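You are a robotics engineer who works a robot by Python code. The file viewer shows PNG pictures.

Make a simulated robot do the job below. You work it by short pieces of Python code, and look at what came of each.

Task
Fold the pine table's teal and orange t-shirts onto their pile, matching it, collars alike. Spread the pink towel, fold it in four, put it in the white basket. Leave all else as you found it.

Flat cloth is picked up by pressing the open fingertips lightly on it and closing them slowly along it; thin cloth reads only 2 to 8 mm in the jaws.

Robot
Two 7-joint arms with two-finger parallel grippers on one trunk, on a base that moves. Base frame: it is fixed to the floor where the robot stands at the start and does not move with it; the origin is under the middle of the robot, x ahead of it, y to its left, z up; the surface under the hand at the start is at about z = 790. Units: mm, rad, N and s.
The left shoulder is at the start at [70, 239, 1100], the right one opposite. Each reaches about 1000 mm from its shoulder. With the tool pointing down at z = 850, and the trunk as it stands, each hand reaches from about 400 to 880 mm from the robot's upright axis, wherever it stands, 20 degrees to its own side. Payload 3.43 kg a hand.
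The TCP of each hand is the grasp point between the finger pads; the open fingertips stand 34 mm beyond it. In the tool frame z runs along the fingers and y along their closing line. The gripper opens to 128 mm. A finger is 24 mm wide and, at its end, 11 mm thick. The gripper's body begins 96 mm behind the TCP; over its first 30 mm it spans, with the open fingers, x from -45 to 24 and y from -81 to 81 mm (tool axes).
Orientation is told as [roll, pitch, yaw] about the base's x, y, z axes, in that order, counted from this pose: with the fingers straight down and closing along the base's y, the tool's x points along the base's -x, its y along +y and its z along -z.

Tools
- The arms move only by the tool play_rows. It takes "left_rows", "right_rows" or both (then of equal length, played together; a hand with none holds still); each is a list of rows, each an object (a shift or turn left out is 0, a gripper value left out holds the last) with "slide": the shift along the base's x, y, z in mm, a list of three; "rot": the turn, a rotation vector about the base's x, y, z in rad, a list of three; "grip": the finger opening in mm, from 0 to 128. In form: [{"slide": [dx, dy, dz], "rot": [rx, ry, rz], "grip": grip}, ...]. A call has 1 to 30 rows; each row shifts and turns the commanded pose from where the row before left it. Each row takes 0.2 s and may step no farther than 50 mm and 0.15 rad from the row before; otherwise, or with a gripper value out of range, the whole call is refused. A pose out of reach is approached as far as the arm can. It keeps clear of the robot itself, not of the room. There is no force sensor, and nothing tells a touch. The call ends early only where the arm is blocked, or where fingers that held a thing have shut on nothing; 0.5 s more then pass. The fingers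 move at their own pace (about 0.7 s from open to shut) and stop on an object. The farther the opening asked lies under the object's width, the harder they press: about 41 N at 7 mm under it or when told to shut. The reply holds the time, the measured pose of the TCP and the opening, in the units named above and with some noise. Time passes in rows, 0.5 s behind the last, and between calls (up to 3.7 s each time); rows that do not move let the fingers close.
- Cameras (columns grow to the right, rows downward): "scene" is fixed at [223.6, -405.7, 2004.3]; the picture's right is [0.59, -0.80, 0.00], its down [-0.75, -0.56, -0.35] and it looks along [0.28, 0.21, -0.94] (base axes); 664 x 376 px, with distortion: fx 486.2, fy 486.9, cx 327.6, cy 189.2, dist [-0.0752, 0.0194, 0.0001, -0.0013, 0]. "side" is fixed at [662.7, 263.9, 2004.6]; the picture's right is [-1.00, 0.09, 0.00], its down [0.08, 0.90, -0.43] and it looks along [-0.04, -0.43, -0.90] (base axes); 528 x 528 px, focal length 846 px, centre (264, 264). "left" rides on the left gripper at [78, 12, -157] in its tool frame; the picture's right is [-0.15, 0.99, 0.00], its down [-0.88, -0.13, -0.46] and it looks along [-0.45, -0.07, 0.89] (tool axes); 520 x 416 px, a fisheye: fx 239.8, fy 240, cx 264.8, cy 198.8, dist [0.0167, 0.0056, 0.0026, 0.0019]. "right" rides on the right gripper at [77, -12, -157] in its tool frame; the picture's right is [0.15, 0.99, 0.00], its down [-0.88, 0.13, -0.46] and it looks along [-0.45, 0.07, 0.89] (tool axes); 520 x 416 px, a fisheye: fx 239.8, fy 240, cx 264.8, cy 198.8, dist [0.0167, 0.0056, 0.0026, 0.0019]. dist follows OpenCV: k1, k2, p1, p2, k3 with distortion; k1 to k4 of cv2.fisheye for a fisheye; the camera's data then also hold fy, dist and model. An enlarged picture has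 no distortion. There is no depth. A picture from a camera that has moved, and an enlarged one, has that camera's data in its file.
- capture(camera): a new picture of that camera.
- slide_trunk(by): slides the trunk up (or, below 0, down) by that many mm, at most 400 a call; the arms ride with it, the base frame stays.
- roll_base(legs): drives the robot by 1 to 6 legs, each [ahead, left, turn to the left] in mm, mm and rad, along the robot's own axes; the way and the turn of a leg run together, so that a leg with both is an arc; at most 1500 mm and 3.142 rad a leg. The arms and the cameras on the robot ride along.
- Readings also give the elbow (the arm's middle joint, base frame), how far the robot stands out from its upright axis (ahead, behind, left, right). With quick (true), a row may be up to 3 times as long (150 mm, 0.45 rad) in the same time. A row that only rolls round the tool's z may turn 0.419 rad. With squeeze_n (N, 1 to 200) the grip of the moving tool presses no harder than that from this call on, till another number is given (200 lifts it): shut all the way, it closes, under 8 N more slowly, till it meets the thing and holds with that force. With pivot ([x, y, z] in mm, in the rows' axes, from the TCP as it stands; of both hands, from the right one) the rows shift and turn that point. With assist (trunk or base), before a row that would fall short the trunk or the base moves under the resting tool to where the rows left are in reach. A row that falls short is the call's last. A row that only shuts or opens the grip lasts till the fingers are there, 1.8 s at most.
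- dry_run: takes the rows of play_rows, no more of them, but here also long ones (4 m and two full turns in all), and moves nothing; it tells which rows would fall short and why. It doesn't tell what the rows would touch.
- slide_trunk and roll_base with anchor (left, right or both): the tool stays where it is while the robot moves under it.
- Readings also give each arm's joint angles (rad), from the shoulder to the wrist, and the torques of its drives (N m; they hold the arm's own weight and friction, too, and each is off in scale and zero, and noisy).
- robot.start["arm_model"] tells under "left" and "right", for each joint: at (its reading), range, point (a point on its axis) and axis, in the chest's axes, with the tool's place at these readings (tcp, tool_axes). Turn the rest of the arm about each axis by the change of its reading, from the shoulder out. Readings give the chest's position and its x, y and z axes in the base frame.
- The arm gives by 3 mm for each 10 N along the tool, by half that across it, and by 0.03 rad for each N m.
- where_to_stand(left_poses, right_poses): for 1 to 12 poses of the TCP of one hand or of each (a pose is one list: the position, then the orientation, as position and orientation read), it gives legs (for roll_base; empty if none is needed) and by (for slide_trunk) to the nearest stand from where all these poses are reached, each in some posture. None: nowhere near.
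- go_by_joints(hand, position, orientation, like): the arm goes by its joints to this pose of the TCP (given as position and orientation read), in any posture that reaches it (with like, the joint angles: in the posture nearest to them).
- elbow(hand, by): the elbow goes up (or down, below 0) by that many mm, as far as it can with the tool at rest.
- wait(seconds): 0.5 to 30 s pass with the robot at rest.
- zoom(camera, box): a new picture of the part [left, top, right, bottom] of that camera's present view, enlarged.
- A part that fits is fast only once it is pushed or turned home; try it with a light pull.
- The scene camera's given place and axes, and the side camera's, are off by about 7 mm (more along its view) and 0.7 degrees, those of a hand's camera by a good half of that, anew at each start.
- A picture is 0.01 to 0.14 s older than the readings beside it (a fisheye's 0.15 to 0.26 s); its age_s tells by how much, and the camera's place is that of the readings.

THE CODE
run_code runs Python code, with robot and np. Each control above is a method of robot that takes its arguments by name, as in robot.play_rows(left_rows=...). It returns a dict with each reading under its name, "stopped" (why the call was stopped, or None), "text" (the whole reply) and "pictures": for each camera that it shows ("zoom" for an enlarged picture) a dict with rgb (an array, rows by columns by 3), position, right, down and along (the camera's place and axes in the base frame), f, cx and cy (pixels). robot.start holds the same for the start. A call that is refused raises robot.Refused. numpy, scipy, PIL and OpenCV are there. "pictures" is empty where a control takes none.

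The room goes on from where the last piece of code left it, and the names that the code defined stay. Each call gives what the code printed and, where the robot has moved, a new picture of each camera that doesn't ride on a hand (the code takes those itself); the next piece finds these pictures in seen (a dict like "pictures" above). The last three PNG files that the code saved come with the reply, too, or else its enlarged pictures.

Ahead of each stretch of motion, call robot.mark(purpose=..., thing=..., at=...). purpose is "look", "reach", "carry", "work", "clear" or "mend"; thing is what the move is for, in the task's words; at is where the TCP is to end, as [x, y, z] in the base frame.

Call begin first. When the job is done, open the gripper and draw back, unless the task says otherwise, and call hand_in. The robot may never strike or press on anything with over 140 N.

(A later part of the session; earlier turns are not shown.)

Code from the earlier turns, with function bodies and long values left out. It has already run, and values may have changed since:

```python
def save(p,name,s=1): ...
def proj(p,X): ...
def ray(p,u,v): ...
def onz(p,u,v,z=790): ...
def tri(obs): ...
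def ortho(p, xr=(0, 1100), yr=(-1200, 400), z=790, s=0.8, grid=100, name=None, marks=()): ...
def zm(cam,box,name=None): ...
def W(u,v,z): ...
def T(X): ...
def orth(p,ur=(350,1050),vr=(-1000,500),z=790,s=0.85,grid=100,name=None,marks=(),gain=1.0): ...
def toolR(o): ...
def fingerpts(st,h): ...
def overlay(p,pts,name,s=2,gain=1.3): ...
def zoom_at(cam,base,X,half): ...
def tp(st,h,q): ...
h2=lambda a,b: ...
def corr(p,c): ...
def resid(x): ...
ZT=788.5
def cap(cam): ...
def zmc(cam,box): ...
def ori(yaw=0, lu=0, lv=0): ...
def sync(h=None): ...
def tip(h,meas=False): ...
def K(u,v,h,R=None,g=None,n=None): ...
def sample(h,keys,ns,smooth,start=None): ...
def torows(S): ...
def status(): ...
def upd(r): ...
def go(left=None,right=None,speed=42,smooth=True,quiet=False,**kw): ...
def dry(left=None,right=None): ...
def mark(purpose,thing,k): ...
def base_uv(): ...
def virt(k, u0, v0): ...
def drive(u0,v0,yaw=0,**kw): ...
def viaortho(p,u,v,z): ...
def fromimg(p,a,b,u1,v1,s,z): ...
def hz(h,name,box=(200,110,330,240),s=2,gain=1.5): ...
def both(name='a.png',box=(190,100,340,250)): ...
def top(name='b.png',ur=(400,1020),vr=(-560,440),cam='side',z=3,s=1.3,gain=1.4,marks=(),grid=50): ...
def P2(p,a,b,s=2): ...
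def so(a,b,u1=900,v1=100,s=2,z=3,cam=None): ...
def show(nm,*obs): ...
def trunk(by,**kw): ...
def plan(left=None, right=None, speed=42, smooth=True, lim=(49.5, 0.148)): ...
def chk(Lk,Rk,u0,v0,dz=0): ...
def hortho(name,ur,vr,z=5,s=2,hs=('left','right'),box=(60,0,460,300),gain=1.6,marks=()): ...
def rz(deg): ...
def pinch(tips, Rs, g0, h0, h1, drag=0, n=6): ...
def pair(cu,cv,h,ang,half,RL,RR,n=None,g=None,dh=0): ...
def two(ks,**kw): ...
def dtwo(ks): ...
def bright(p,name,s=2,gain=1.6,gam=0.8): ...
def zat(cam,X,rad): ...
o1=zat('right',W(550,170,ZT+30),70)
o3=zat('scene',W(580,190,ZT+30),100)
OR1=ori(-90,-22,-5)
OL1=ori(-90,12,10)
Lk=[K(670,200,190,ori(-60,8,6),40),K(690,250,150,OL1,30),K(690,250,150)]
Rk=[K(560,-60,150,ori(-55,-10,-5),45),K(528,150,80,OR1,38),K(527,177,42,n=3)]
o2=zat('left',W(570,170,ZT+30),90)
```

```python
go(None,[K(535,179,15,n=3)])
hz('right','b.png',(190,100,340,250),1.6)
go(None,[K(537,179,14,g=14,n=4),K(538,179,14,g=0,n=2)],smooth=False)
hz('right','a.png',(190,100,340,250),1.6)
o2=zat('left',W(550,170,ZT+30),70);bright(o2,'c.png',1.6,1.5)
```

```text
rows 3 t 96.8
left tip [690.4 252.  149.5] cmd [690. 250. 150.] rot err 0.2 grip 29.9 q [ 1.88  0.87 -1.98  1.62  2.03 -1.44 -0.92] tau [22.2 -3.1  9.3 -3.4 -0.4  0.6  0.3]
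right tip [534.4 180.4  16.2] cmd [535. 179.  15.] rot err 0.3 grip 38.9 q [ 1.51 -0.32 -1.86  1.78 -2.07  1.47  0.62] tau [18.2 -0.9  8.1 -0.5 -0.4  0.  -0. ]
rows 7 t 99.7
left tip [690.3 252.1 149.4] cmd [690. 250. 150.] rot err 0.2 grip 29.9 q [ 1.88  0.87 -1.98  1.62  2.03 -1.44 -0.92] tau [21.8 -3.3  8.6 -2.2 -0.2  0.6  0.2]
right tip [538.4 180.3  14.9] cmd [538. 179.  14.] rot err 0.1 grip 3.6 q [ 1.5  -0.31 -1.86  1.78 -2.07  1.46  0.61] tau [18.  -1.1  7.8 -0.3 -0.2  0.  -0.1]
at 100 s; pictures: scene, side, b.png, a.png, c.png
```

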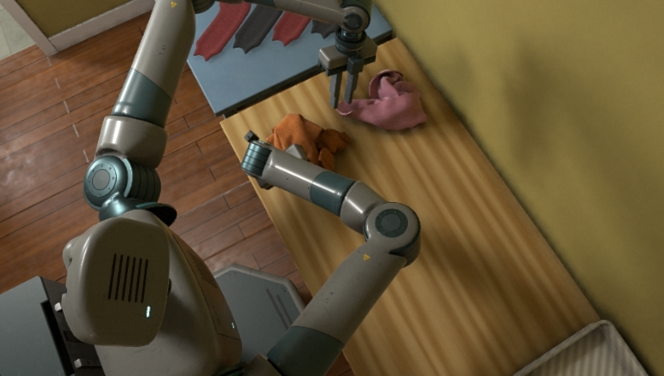

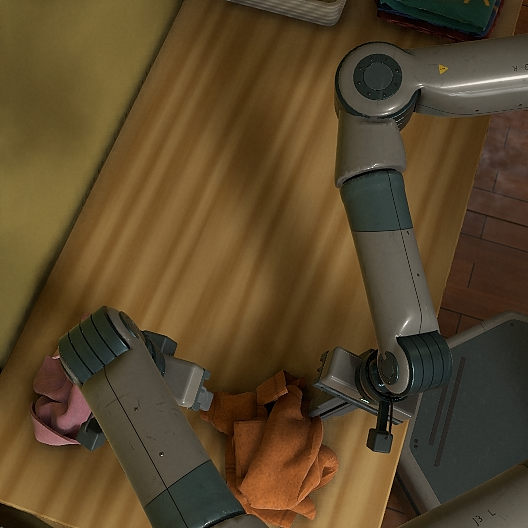

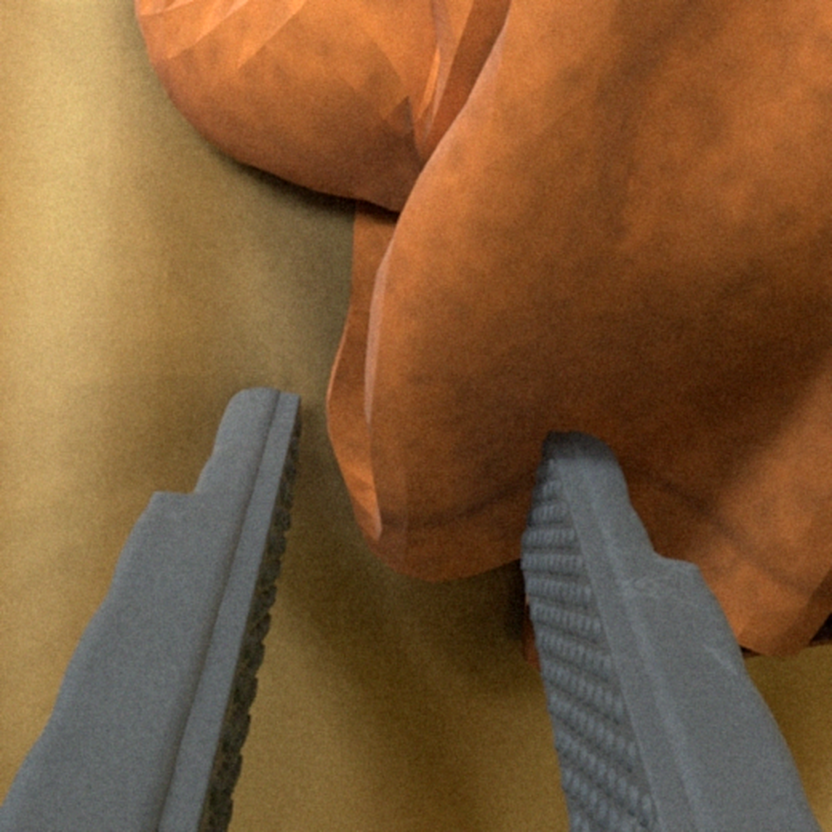

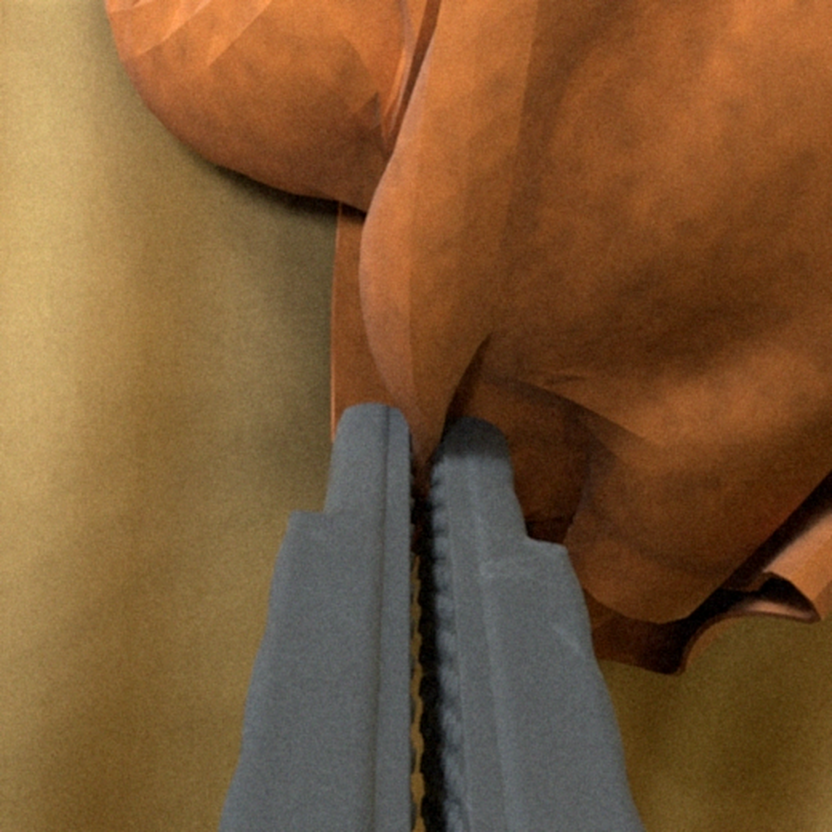

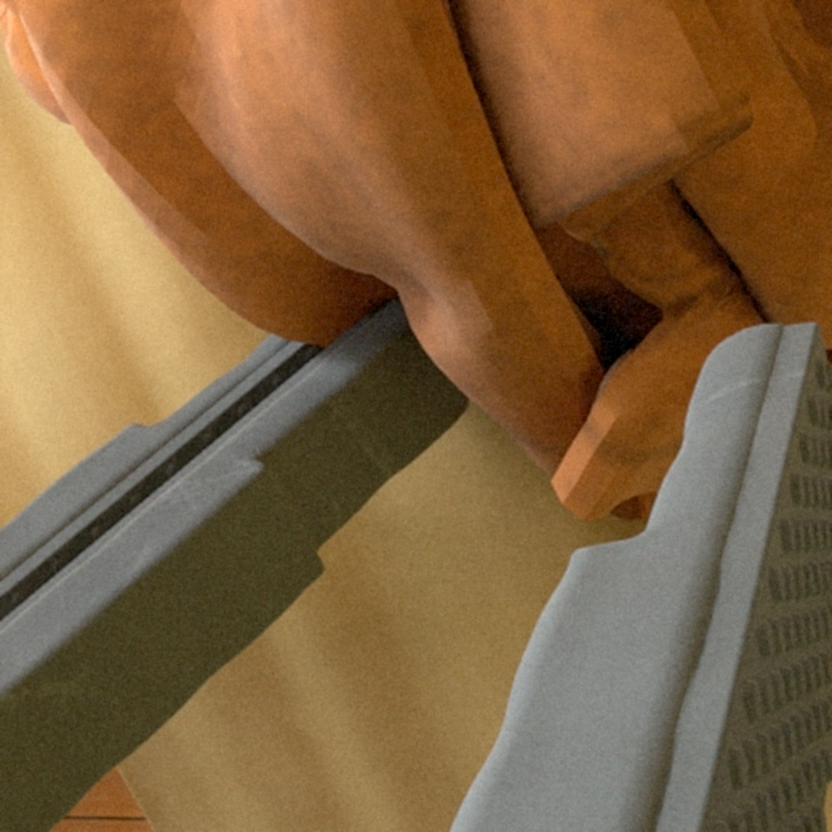

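```python
mark('work','orange t-shirt',(470,170,105))
go(None,[K(520,178,50,n=2),K(470,170,105,ori(-90,-15,-8),n=4)])
orr=zat('right',W(560,180,ZT+40),130);bright(orr,'a.png',2,1.5)
ol=zat('left',W(570,180,ZT+40),120);bright(ol,'b.png',2,1.5)
oa=zat('side',W(560,200,ZT+40),130);bright(oa,'c.png',2,1.3)
```

```text
rows 6 t 101.8
left tip [690.3 252.  149.5] cmd [690. 250. 150.] rot err 0.3 grip 29.9 q [ 1.88  0.87 -1.98  1.62  2.03 -1.44 -0.92] tau [22.3 -2.9  9.  -2.9 -0.3  0.7  0.3]
right tip [471.  171.4 105.8] cmd [470. 170. 105.] rot err 0.4 grip 3.6 q [ 1.59 -0.28 -1.65  1.96 -1.88  1.55  0.69] tau [18.6 -0.   8.9 -0.7 -0.2  0.1  0. ]
at 103 s; pictures: scene, side, a.png, b.png, c.png
```

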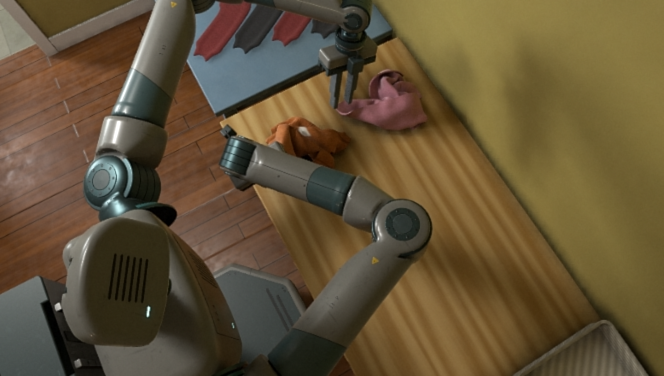

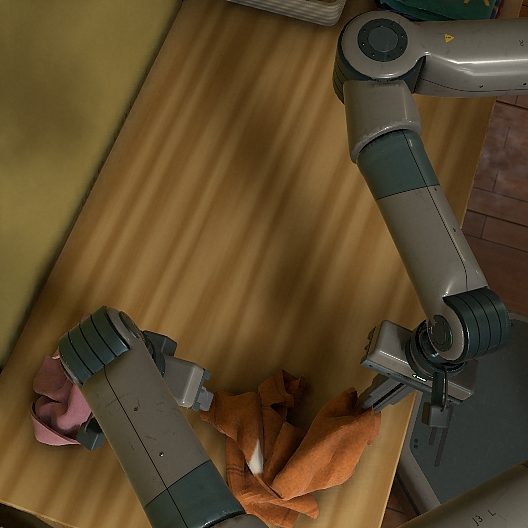

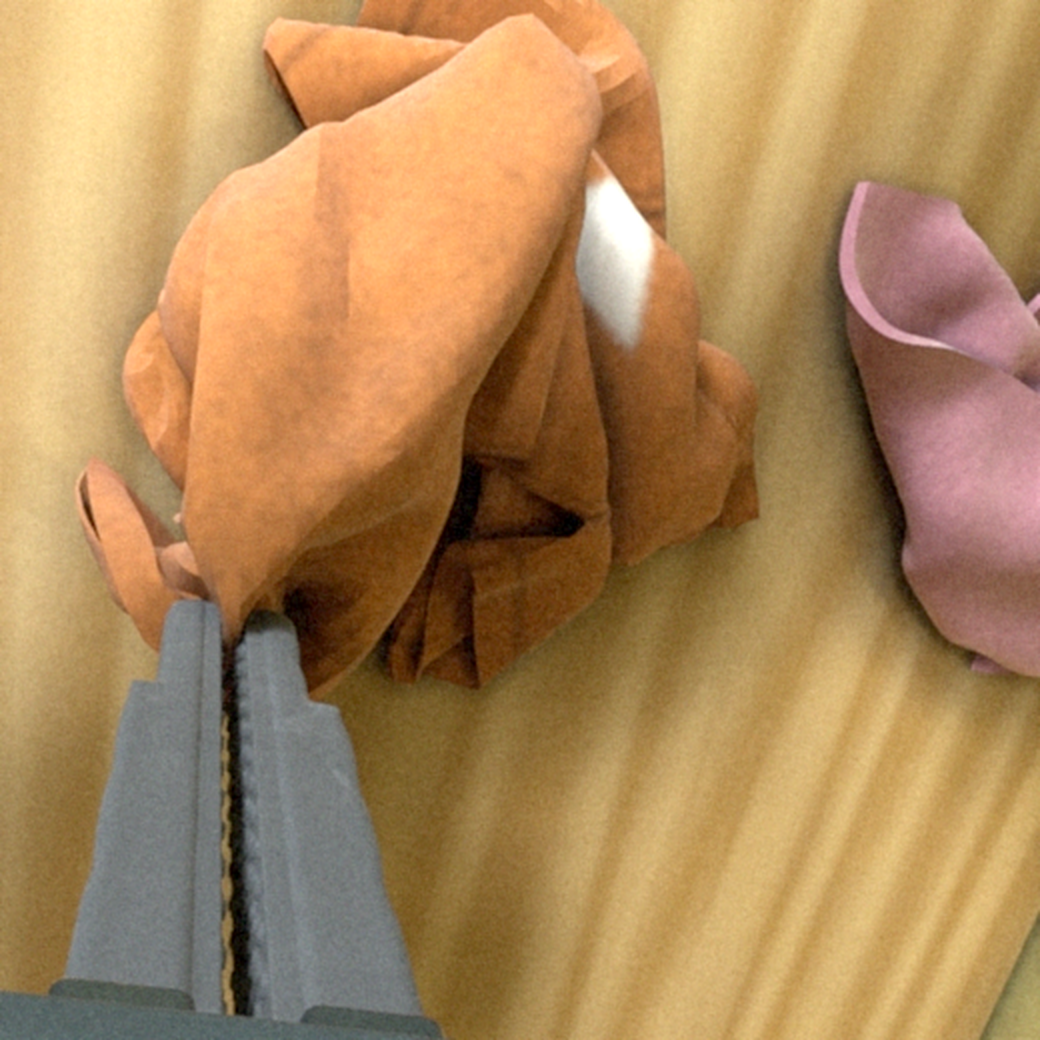

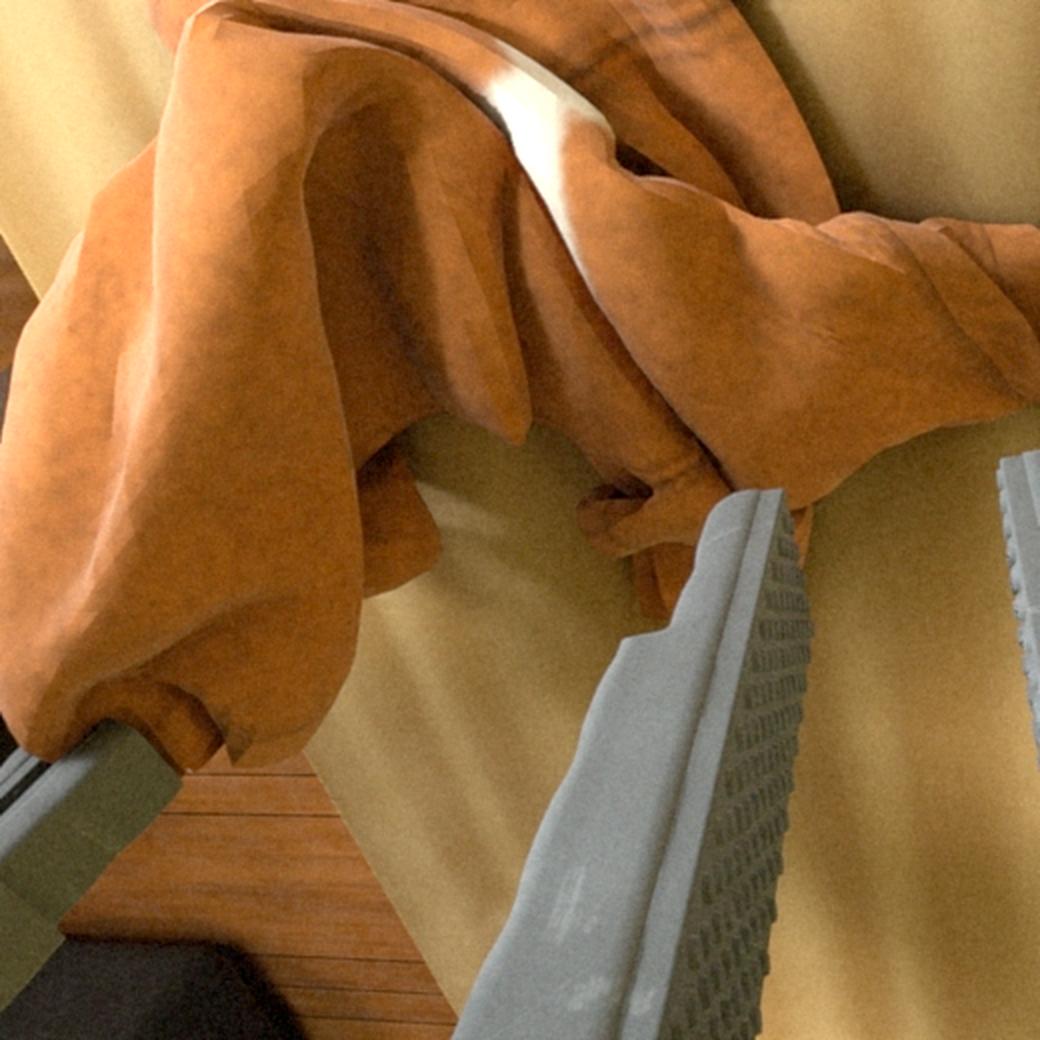

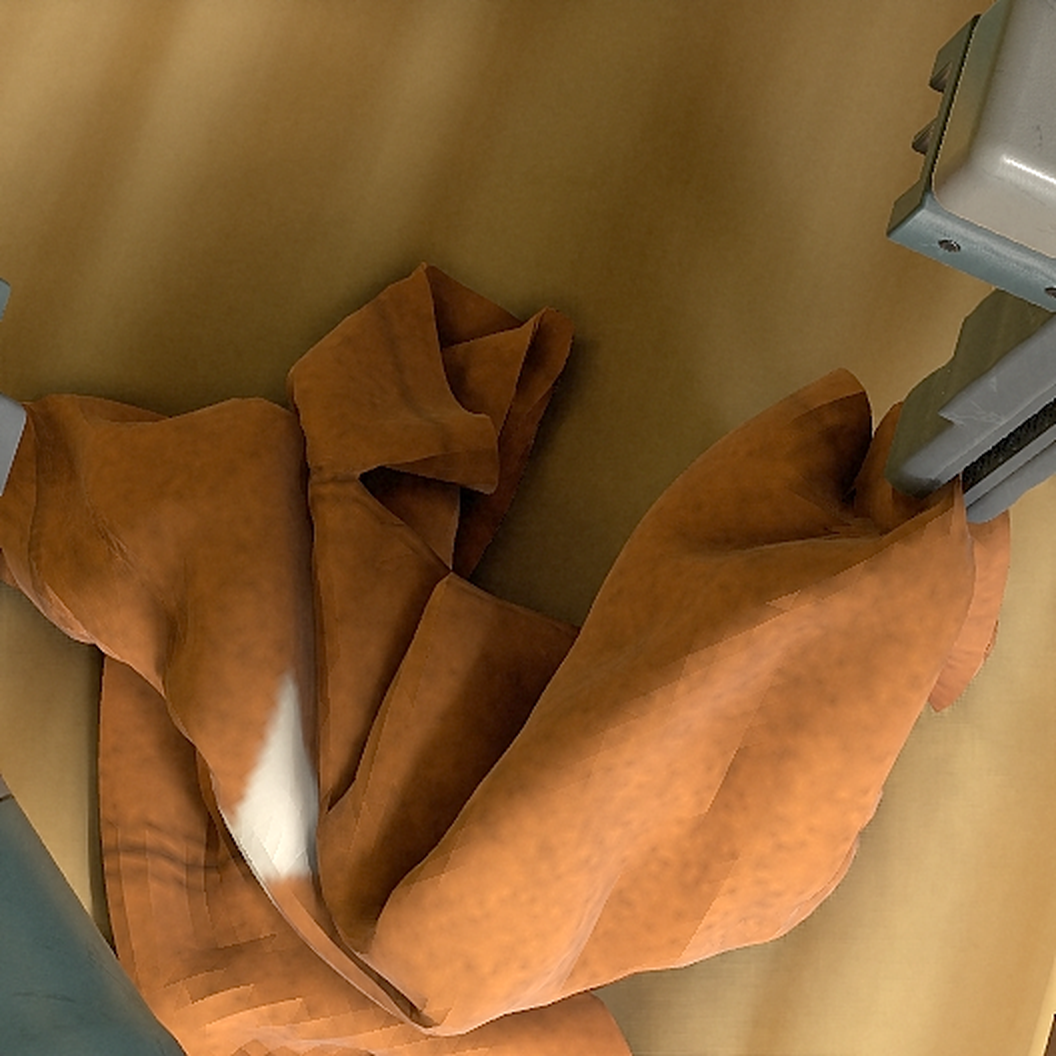

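```python
ol=zat('left',W(570,320,ZT+10),100);bright(ol,'a.png',2,1.3)
orr=zat('right',W(570,320,ZT+10),100);bright(orr,'b.png',2,1.3)
oc=zat('scene',W(560,260,ZT+20),130);bright(oc,'c.png',2,1.3)
```

```text
at 103 s; pictures: a.png, b.png, c.png
```

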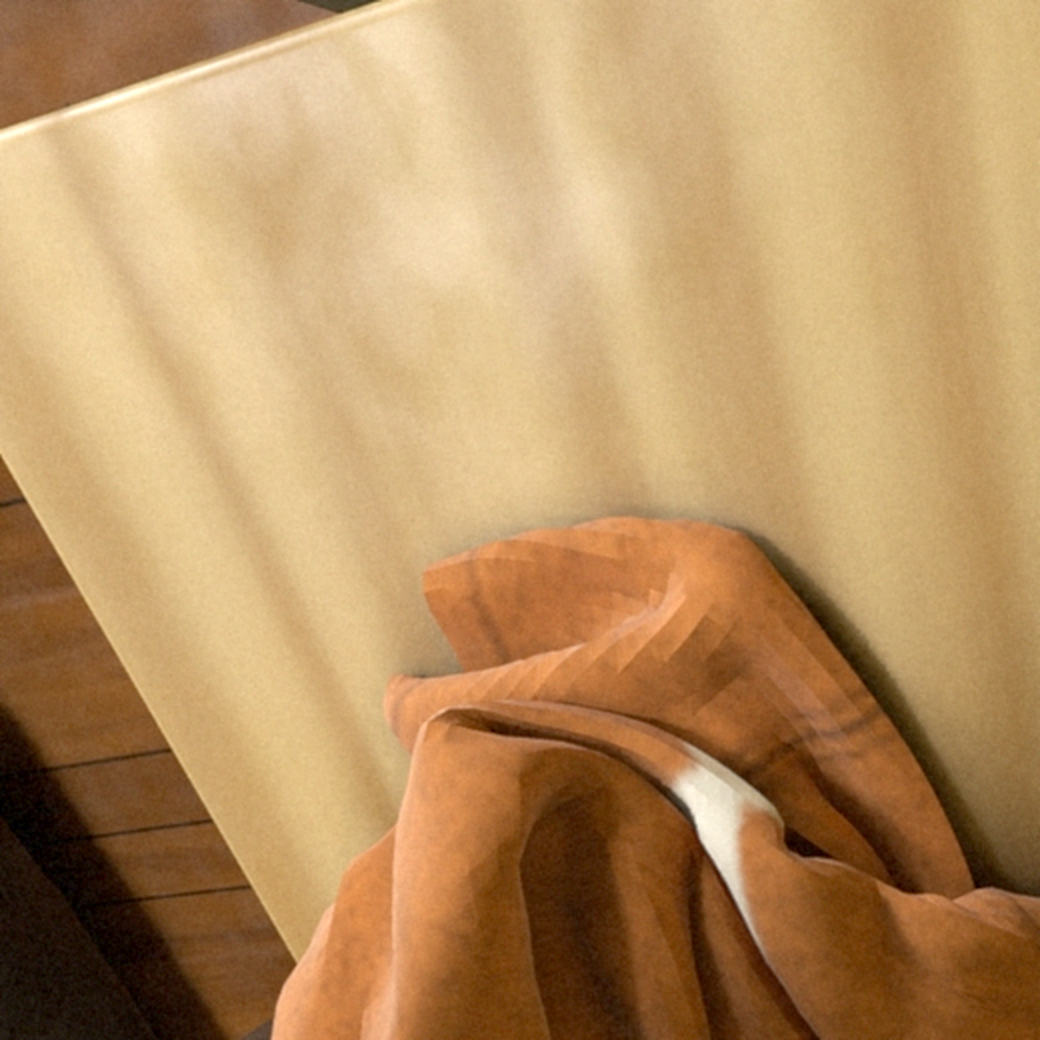

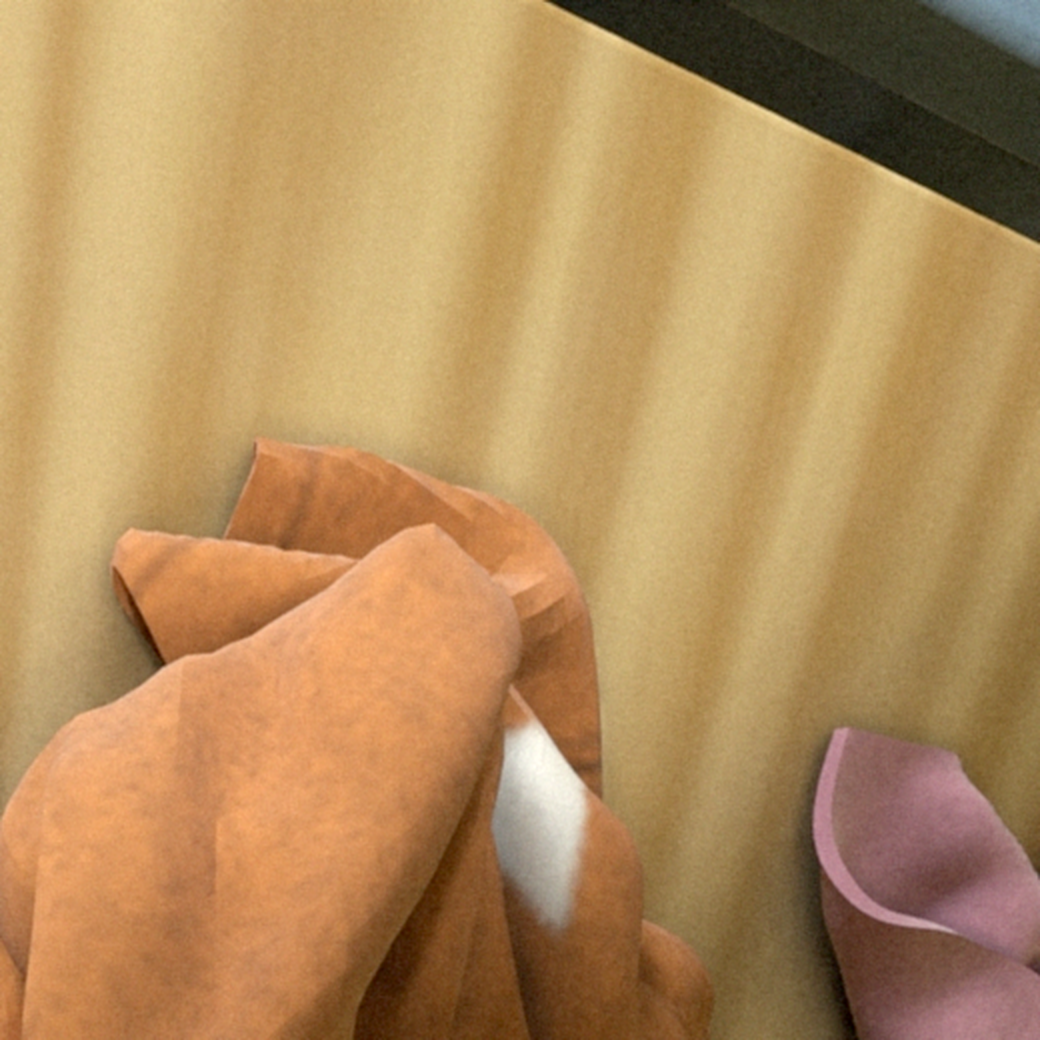

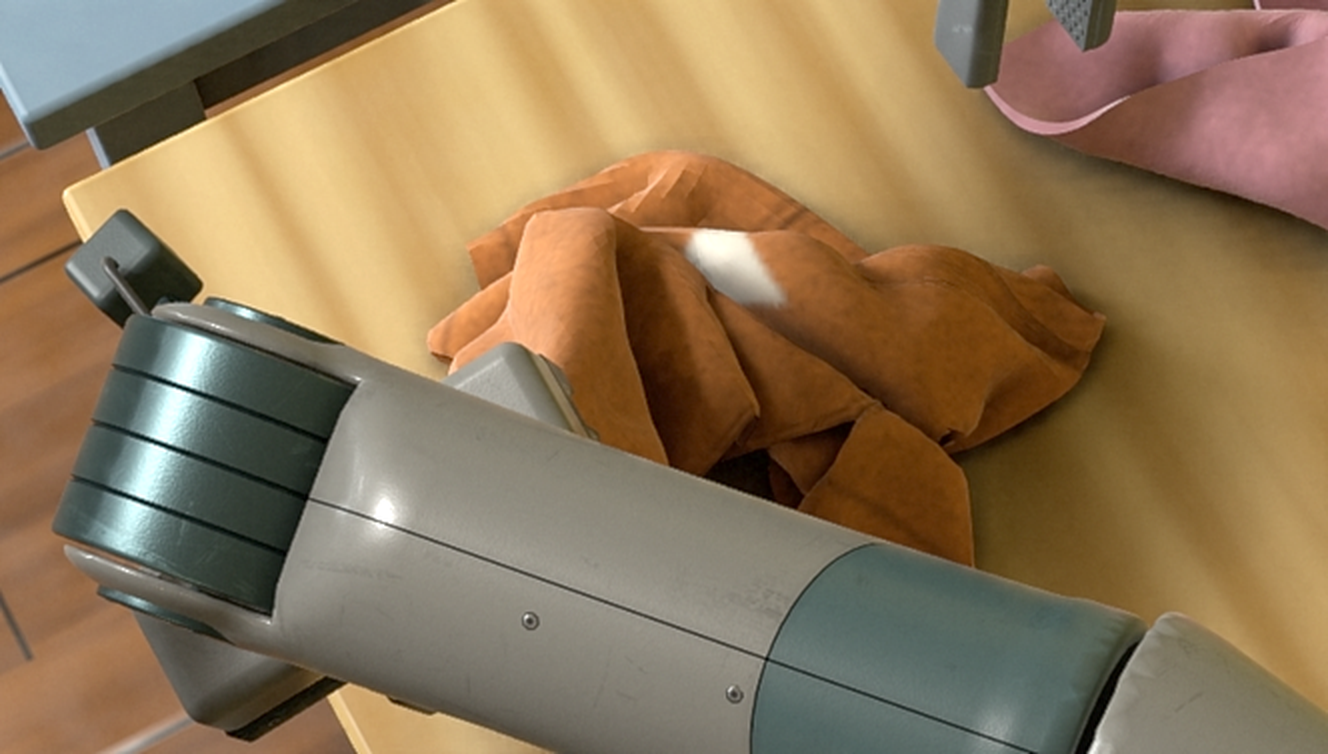

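```python
show('cuff2',P2(ol,425,572),P2(orr,258,440),P2(oc,468,245))
show('cuff2in',P2(ol,463,670),P2(orr,226,538))
show('ridge2',P2(ol,398,678),P2(orr,130,530),P2(oc,428,335))
print('edge',[np.round(T(onz(ol,a/2,b/2,ZT+6)),0)[:2] for a,b in [(520,535),(620,517),(740,535),(880,710)]])
o4=zat('right',W(585,160,ZT+20),60);bright(o4,'a.png',2,2)
o5=zat('side',W(585,160,ZT+20),70);bright(o5,'b.png',2,2)
o6=zat('left',W(585,160,ZT+20),60);bright(o6,'c.png',2,1.7)
```

```text
cuff2 [522.1 345.   11.4] [array([1. , 0.1]), array([ 2.6, -0.9]), array([-1.4,  1.2])]
cuff2in [518.3 323.9   9.5] [array([-3.1, -3.3]), array([0.6, 5.4])]
ridge2 [496.1 323.    6.4] [array([-1.3, -1.2]), array([0.5, 1.4]), array([0.3, 0.2])]
edge [array([548., 348.]), array([576., 348.]), array([605., 340.]), array([630., 298.])]
at 103 s; pictures: a.png, b.png, c.png
```

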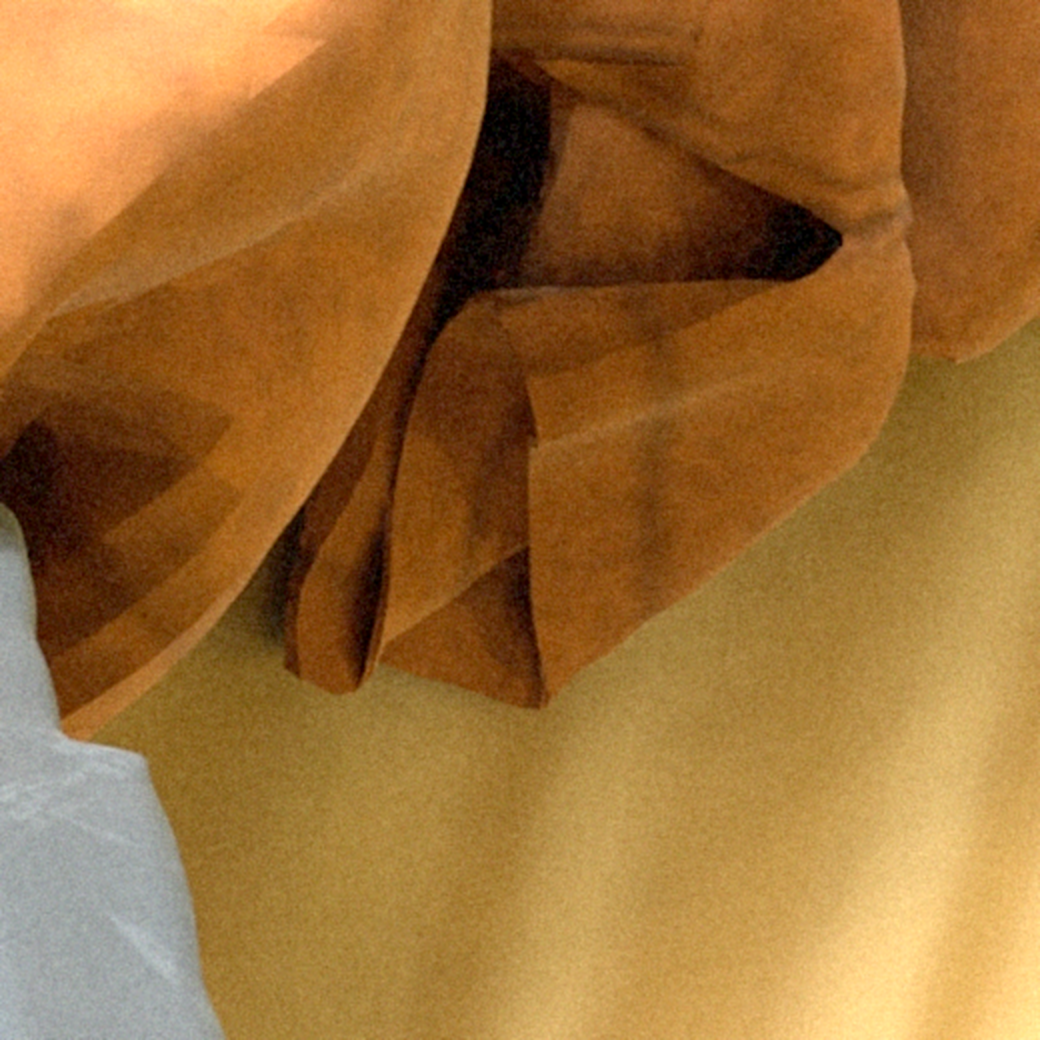

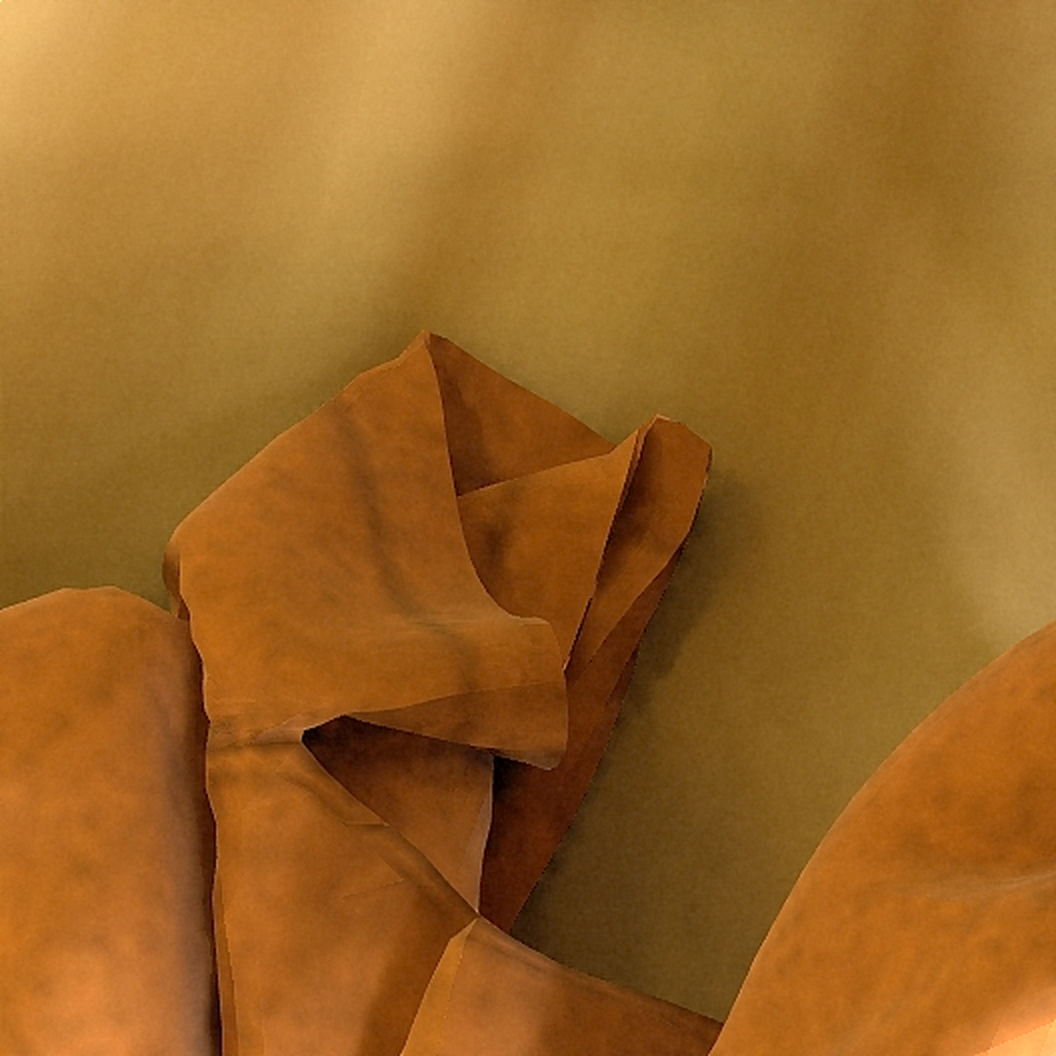

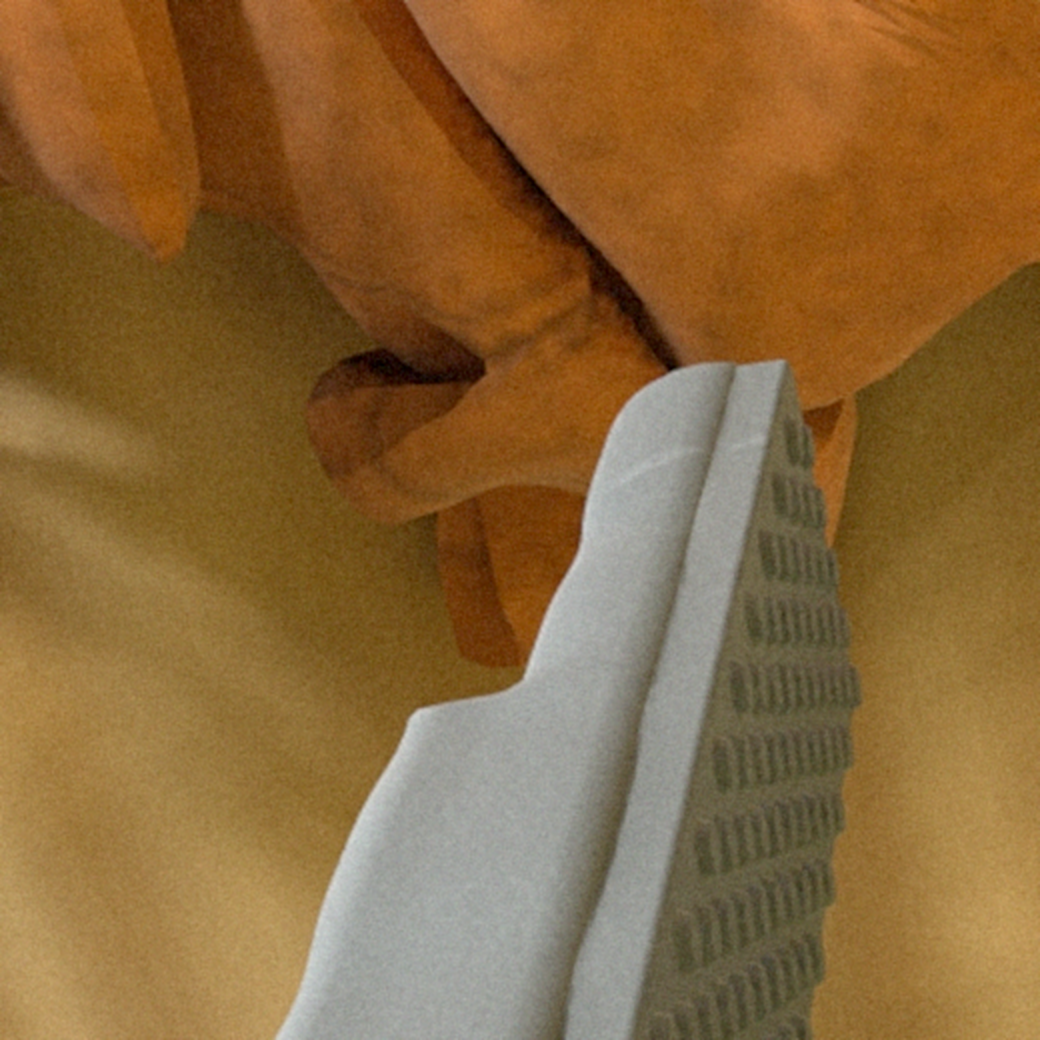

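```python
OR2=ori(-128);OL2=ori(0)
Lk=[K(660,290,150,ori(-70,8,8),n=2),K(625,320,145,ori(-50,5,5),n=3),K(545,340,95,ori(-10),28),K(536,337,30,OL2,28,n=3)]
Rk=[K(455,175,75,n=2),K(458,165,100,g=40,n=3),K(590,125,90,ori(-120,-3,-3),34),K(603,140,35,OR2,34,n=3)]
d=dry(Lk+[K(536,337,0)],Rk+[K(603,140,0)])
if d['text'].startswith('every'):
    mark('reach','orange t-shirt',(603,140,0))
    go(Lk,Rk)
    both(box=(170,80,360,270))
    oa=zat('side',W(560,220,ZT+20),170);bright(oa,'c.png',2,1.3)
```

```text
every row is in reach
rows 14 t 106.1
left tip [535.9 338.7  30.1] cmd [536. 337.  30.] rot err 0.3 grip 29.9 q [ 1.8   1.28 -2.13  2.24  1.4  -1.26  0.96] tau [12.3 -3.1  7.6  0.1 -0.6  0.8  0.3]
right tip [602.8 141.   35.5] cmd [603. 140.  35.] rot err 0.4 grip 35.3 q [ 1.43 -0.17 -1.63  1.46 -1.7   1.52  0.72] tau [22.2 -2.5  8.2  0.2 -0.  -0.1 -0. ]
at 106 s; pictures: scene, side, a.png, c.png
```

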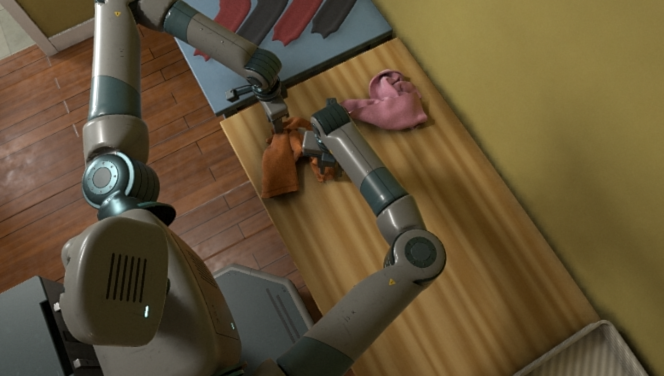

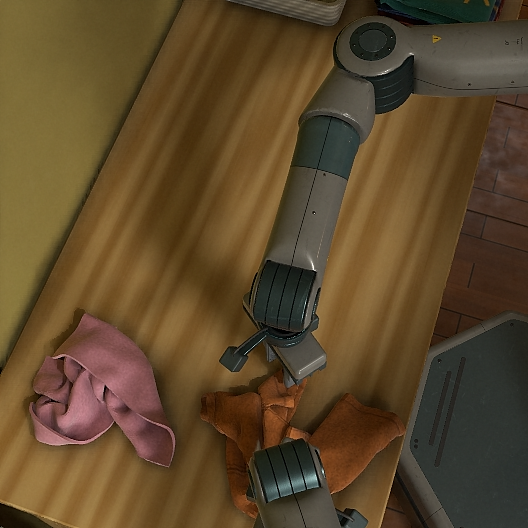

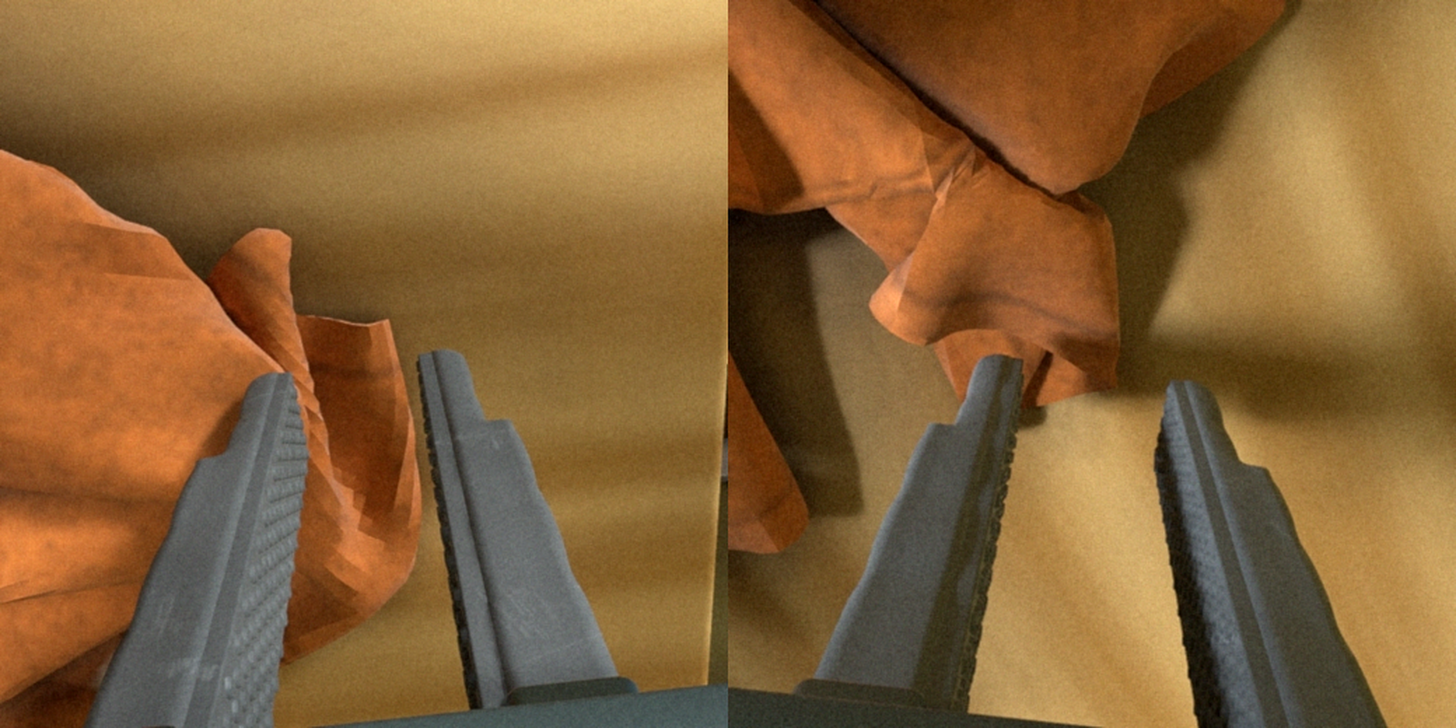

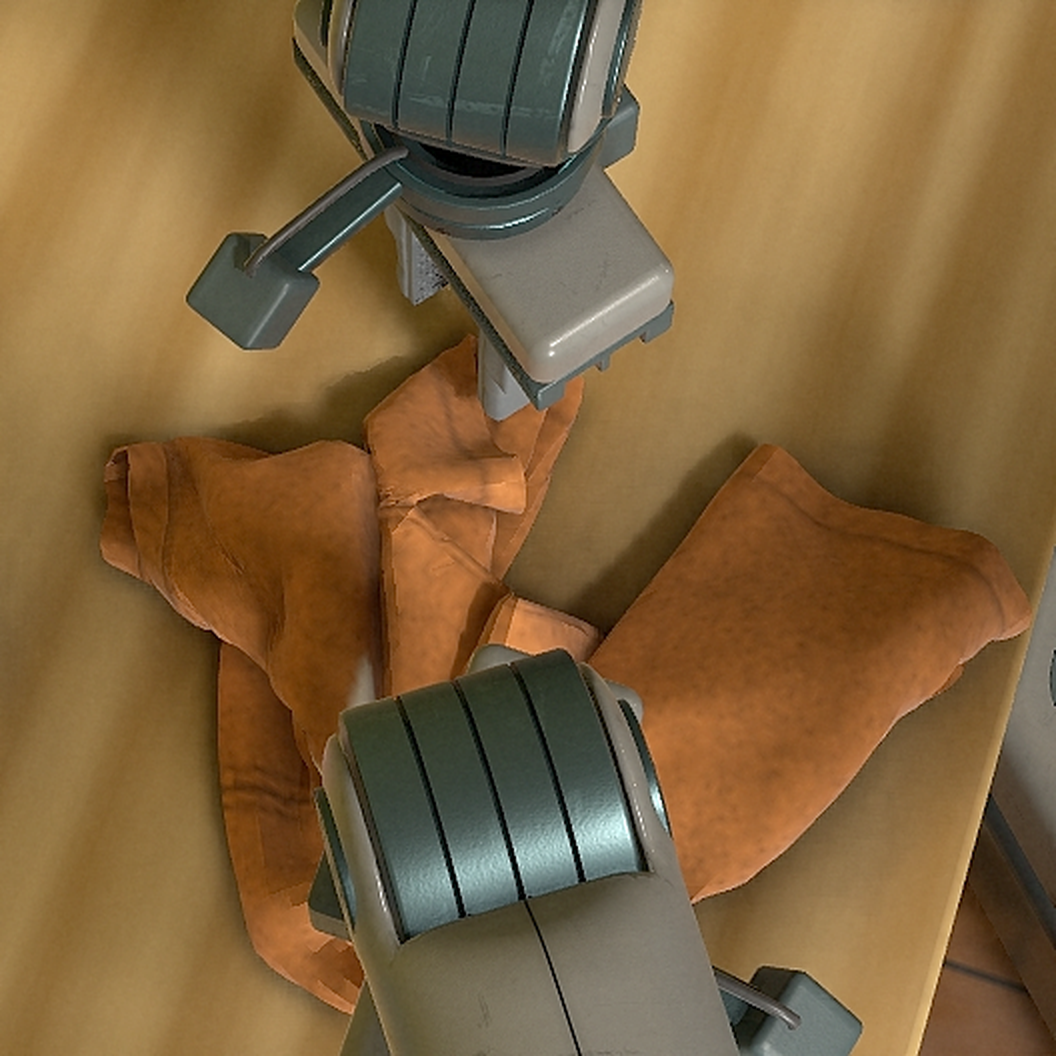

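```python
mark('reach','orange t-shirt',(598,149,1))
go([K(536,341,6,n=2),K(536,341,0.5,n=1)],[K(603,145,6,n=2),K(603,145,0.5,n=1)])
both('b.png')
go(**pinch({'left':(536,341,(0,-1)),'right':(603,145,(-.78,.62))},{},30,0.5,0.5,drag=4,n=3),smooth=False)
both()
```

```text
rows 3 t 107.2
left tip [536.8 341.2   8.8] cmd [536.  341.    0.5] rot err 0.9 grip 29.5 q [ 1.74  1.28 -2.14  2.21  1.36 -1.21  0.95] tau [ 5.6 -2.2  2.6 -1.4 -0.6  1.   0.3]
right tip [602.9 145.7   4.8] cmd [603.  145.    0.5] rot err 0.2 grip 34.9 q [ 1.38 -0.18 -1.67  1.41 -1.74  1.48  0.7 ] tau [19.5 -3.2  6.1  0.5  0.1 -0.2 -0.1]
rows 6 t 110.0
left tip [537.1 333.4   7.2] cmd [536.  332.    0.5] rot err 0.6 grip 2.2 q [ 1.74  1.26 -2.13  2.22  1.35 -1.21  0.99] tau [ 7.8 -1.9  3.8 -0.7 -0.6  1.4  0.2]
right tip [596.7 151.2   4.8] cmd [596.  150.6   0.5] rot err 0.2 grip 2.2 q [ 1.38 -0.2  -1.67  1.42 -1.74  1.48  0.72] tau [18.2 -3.7  5.9  0.2  0.3 -0.4 -0.1]
at 110 s; pictures: scene, side, b.png, a.png
```

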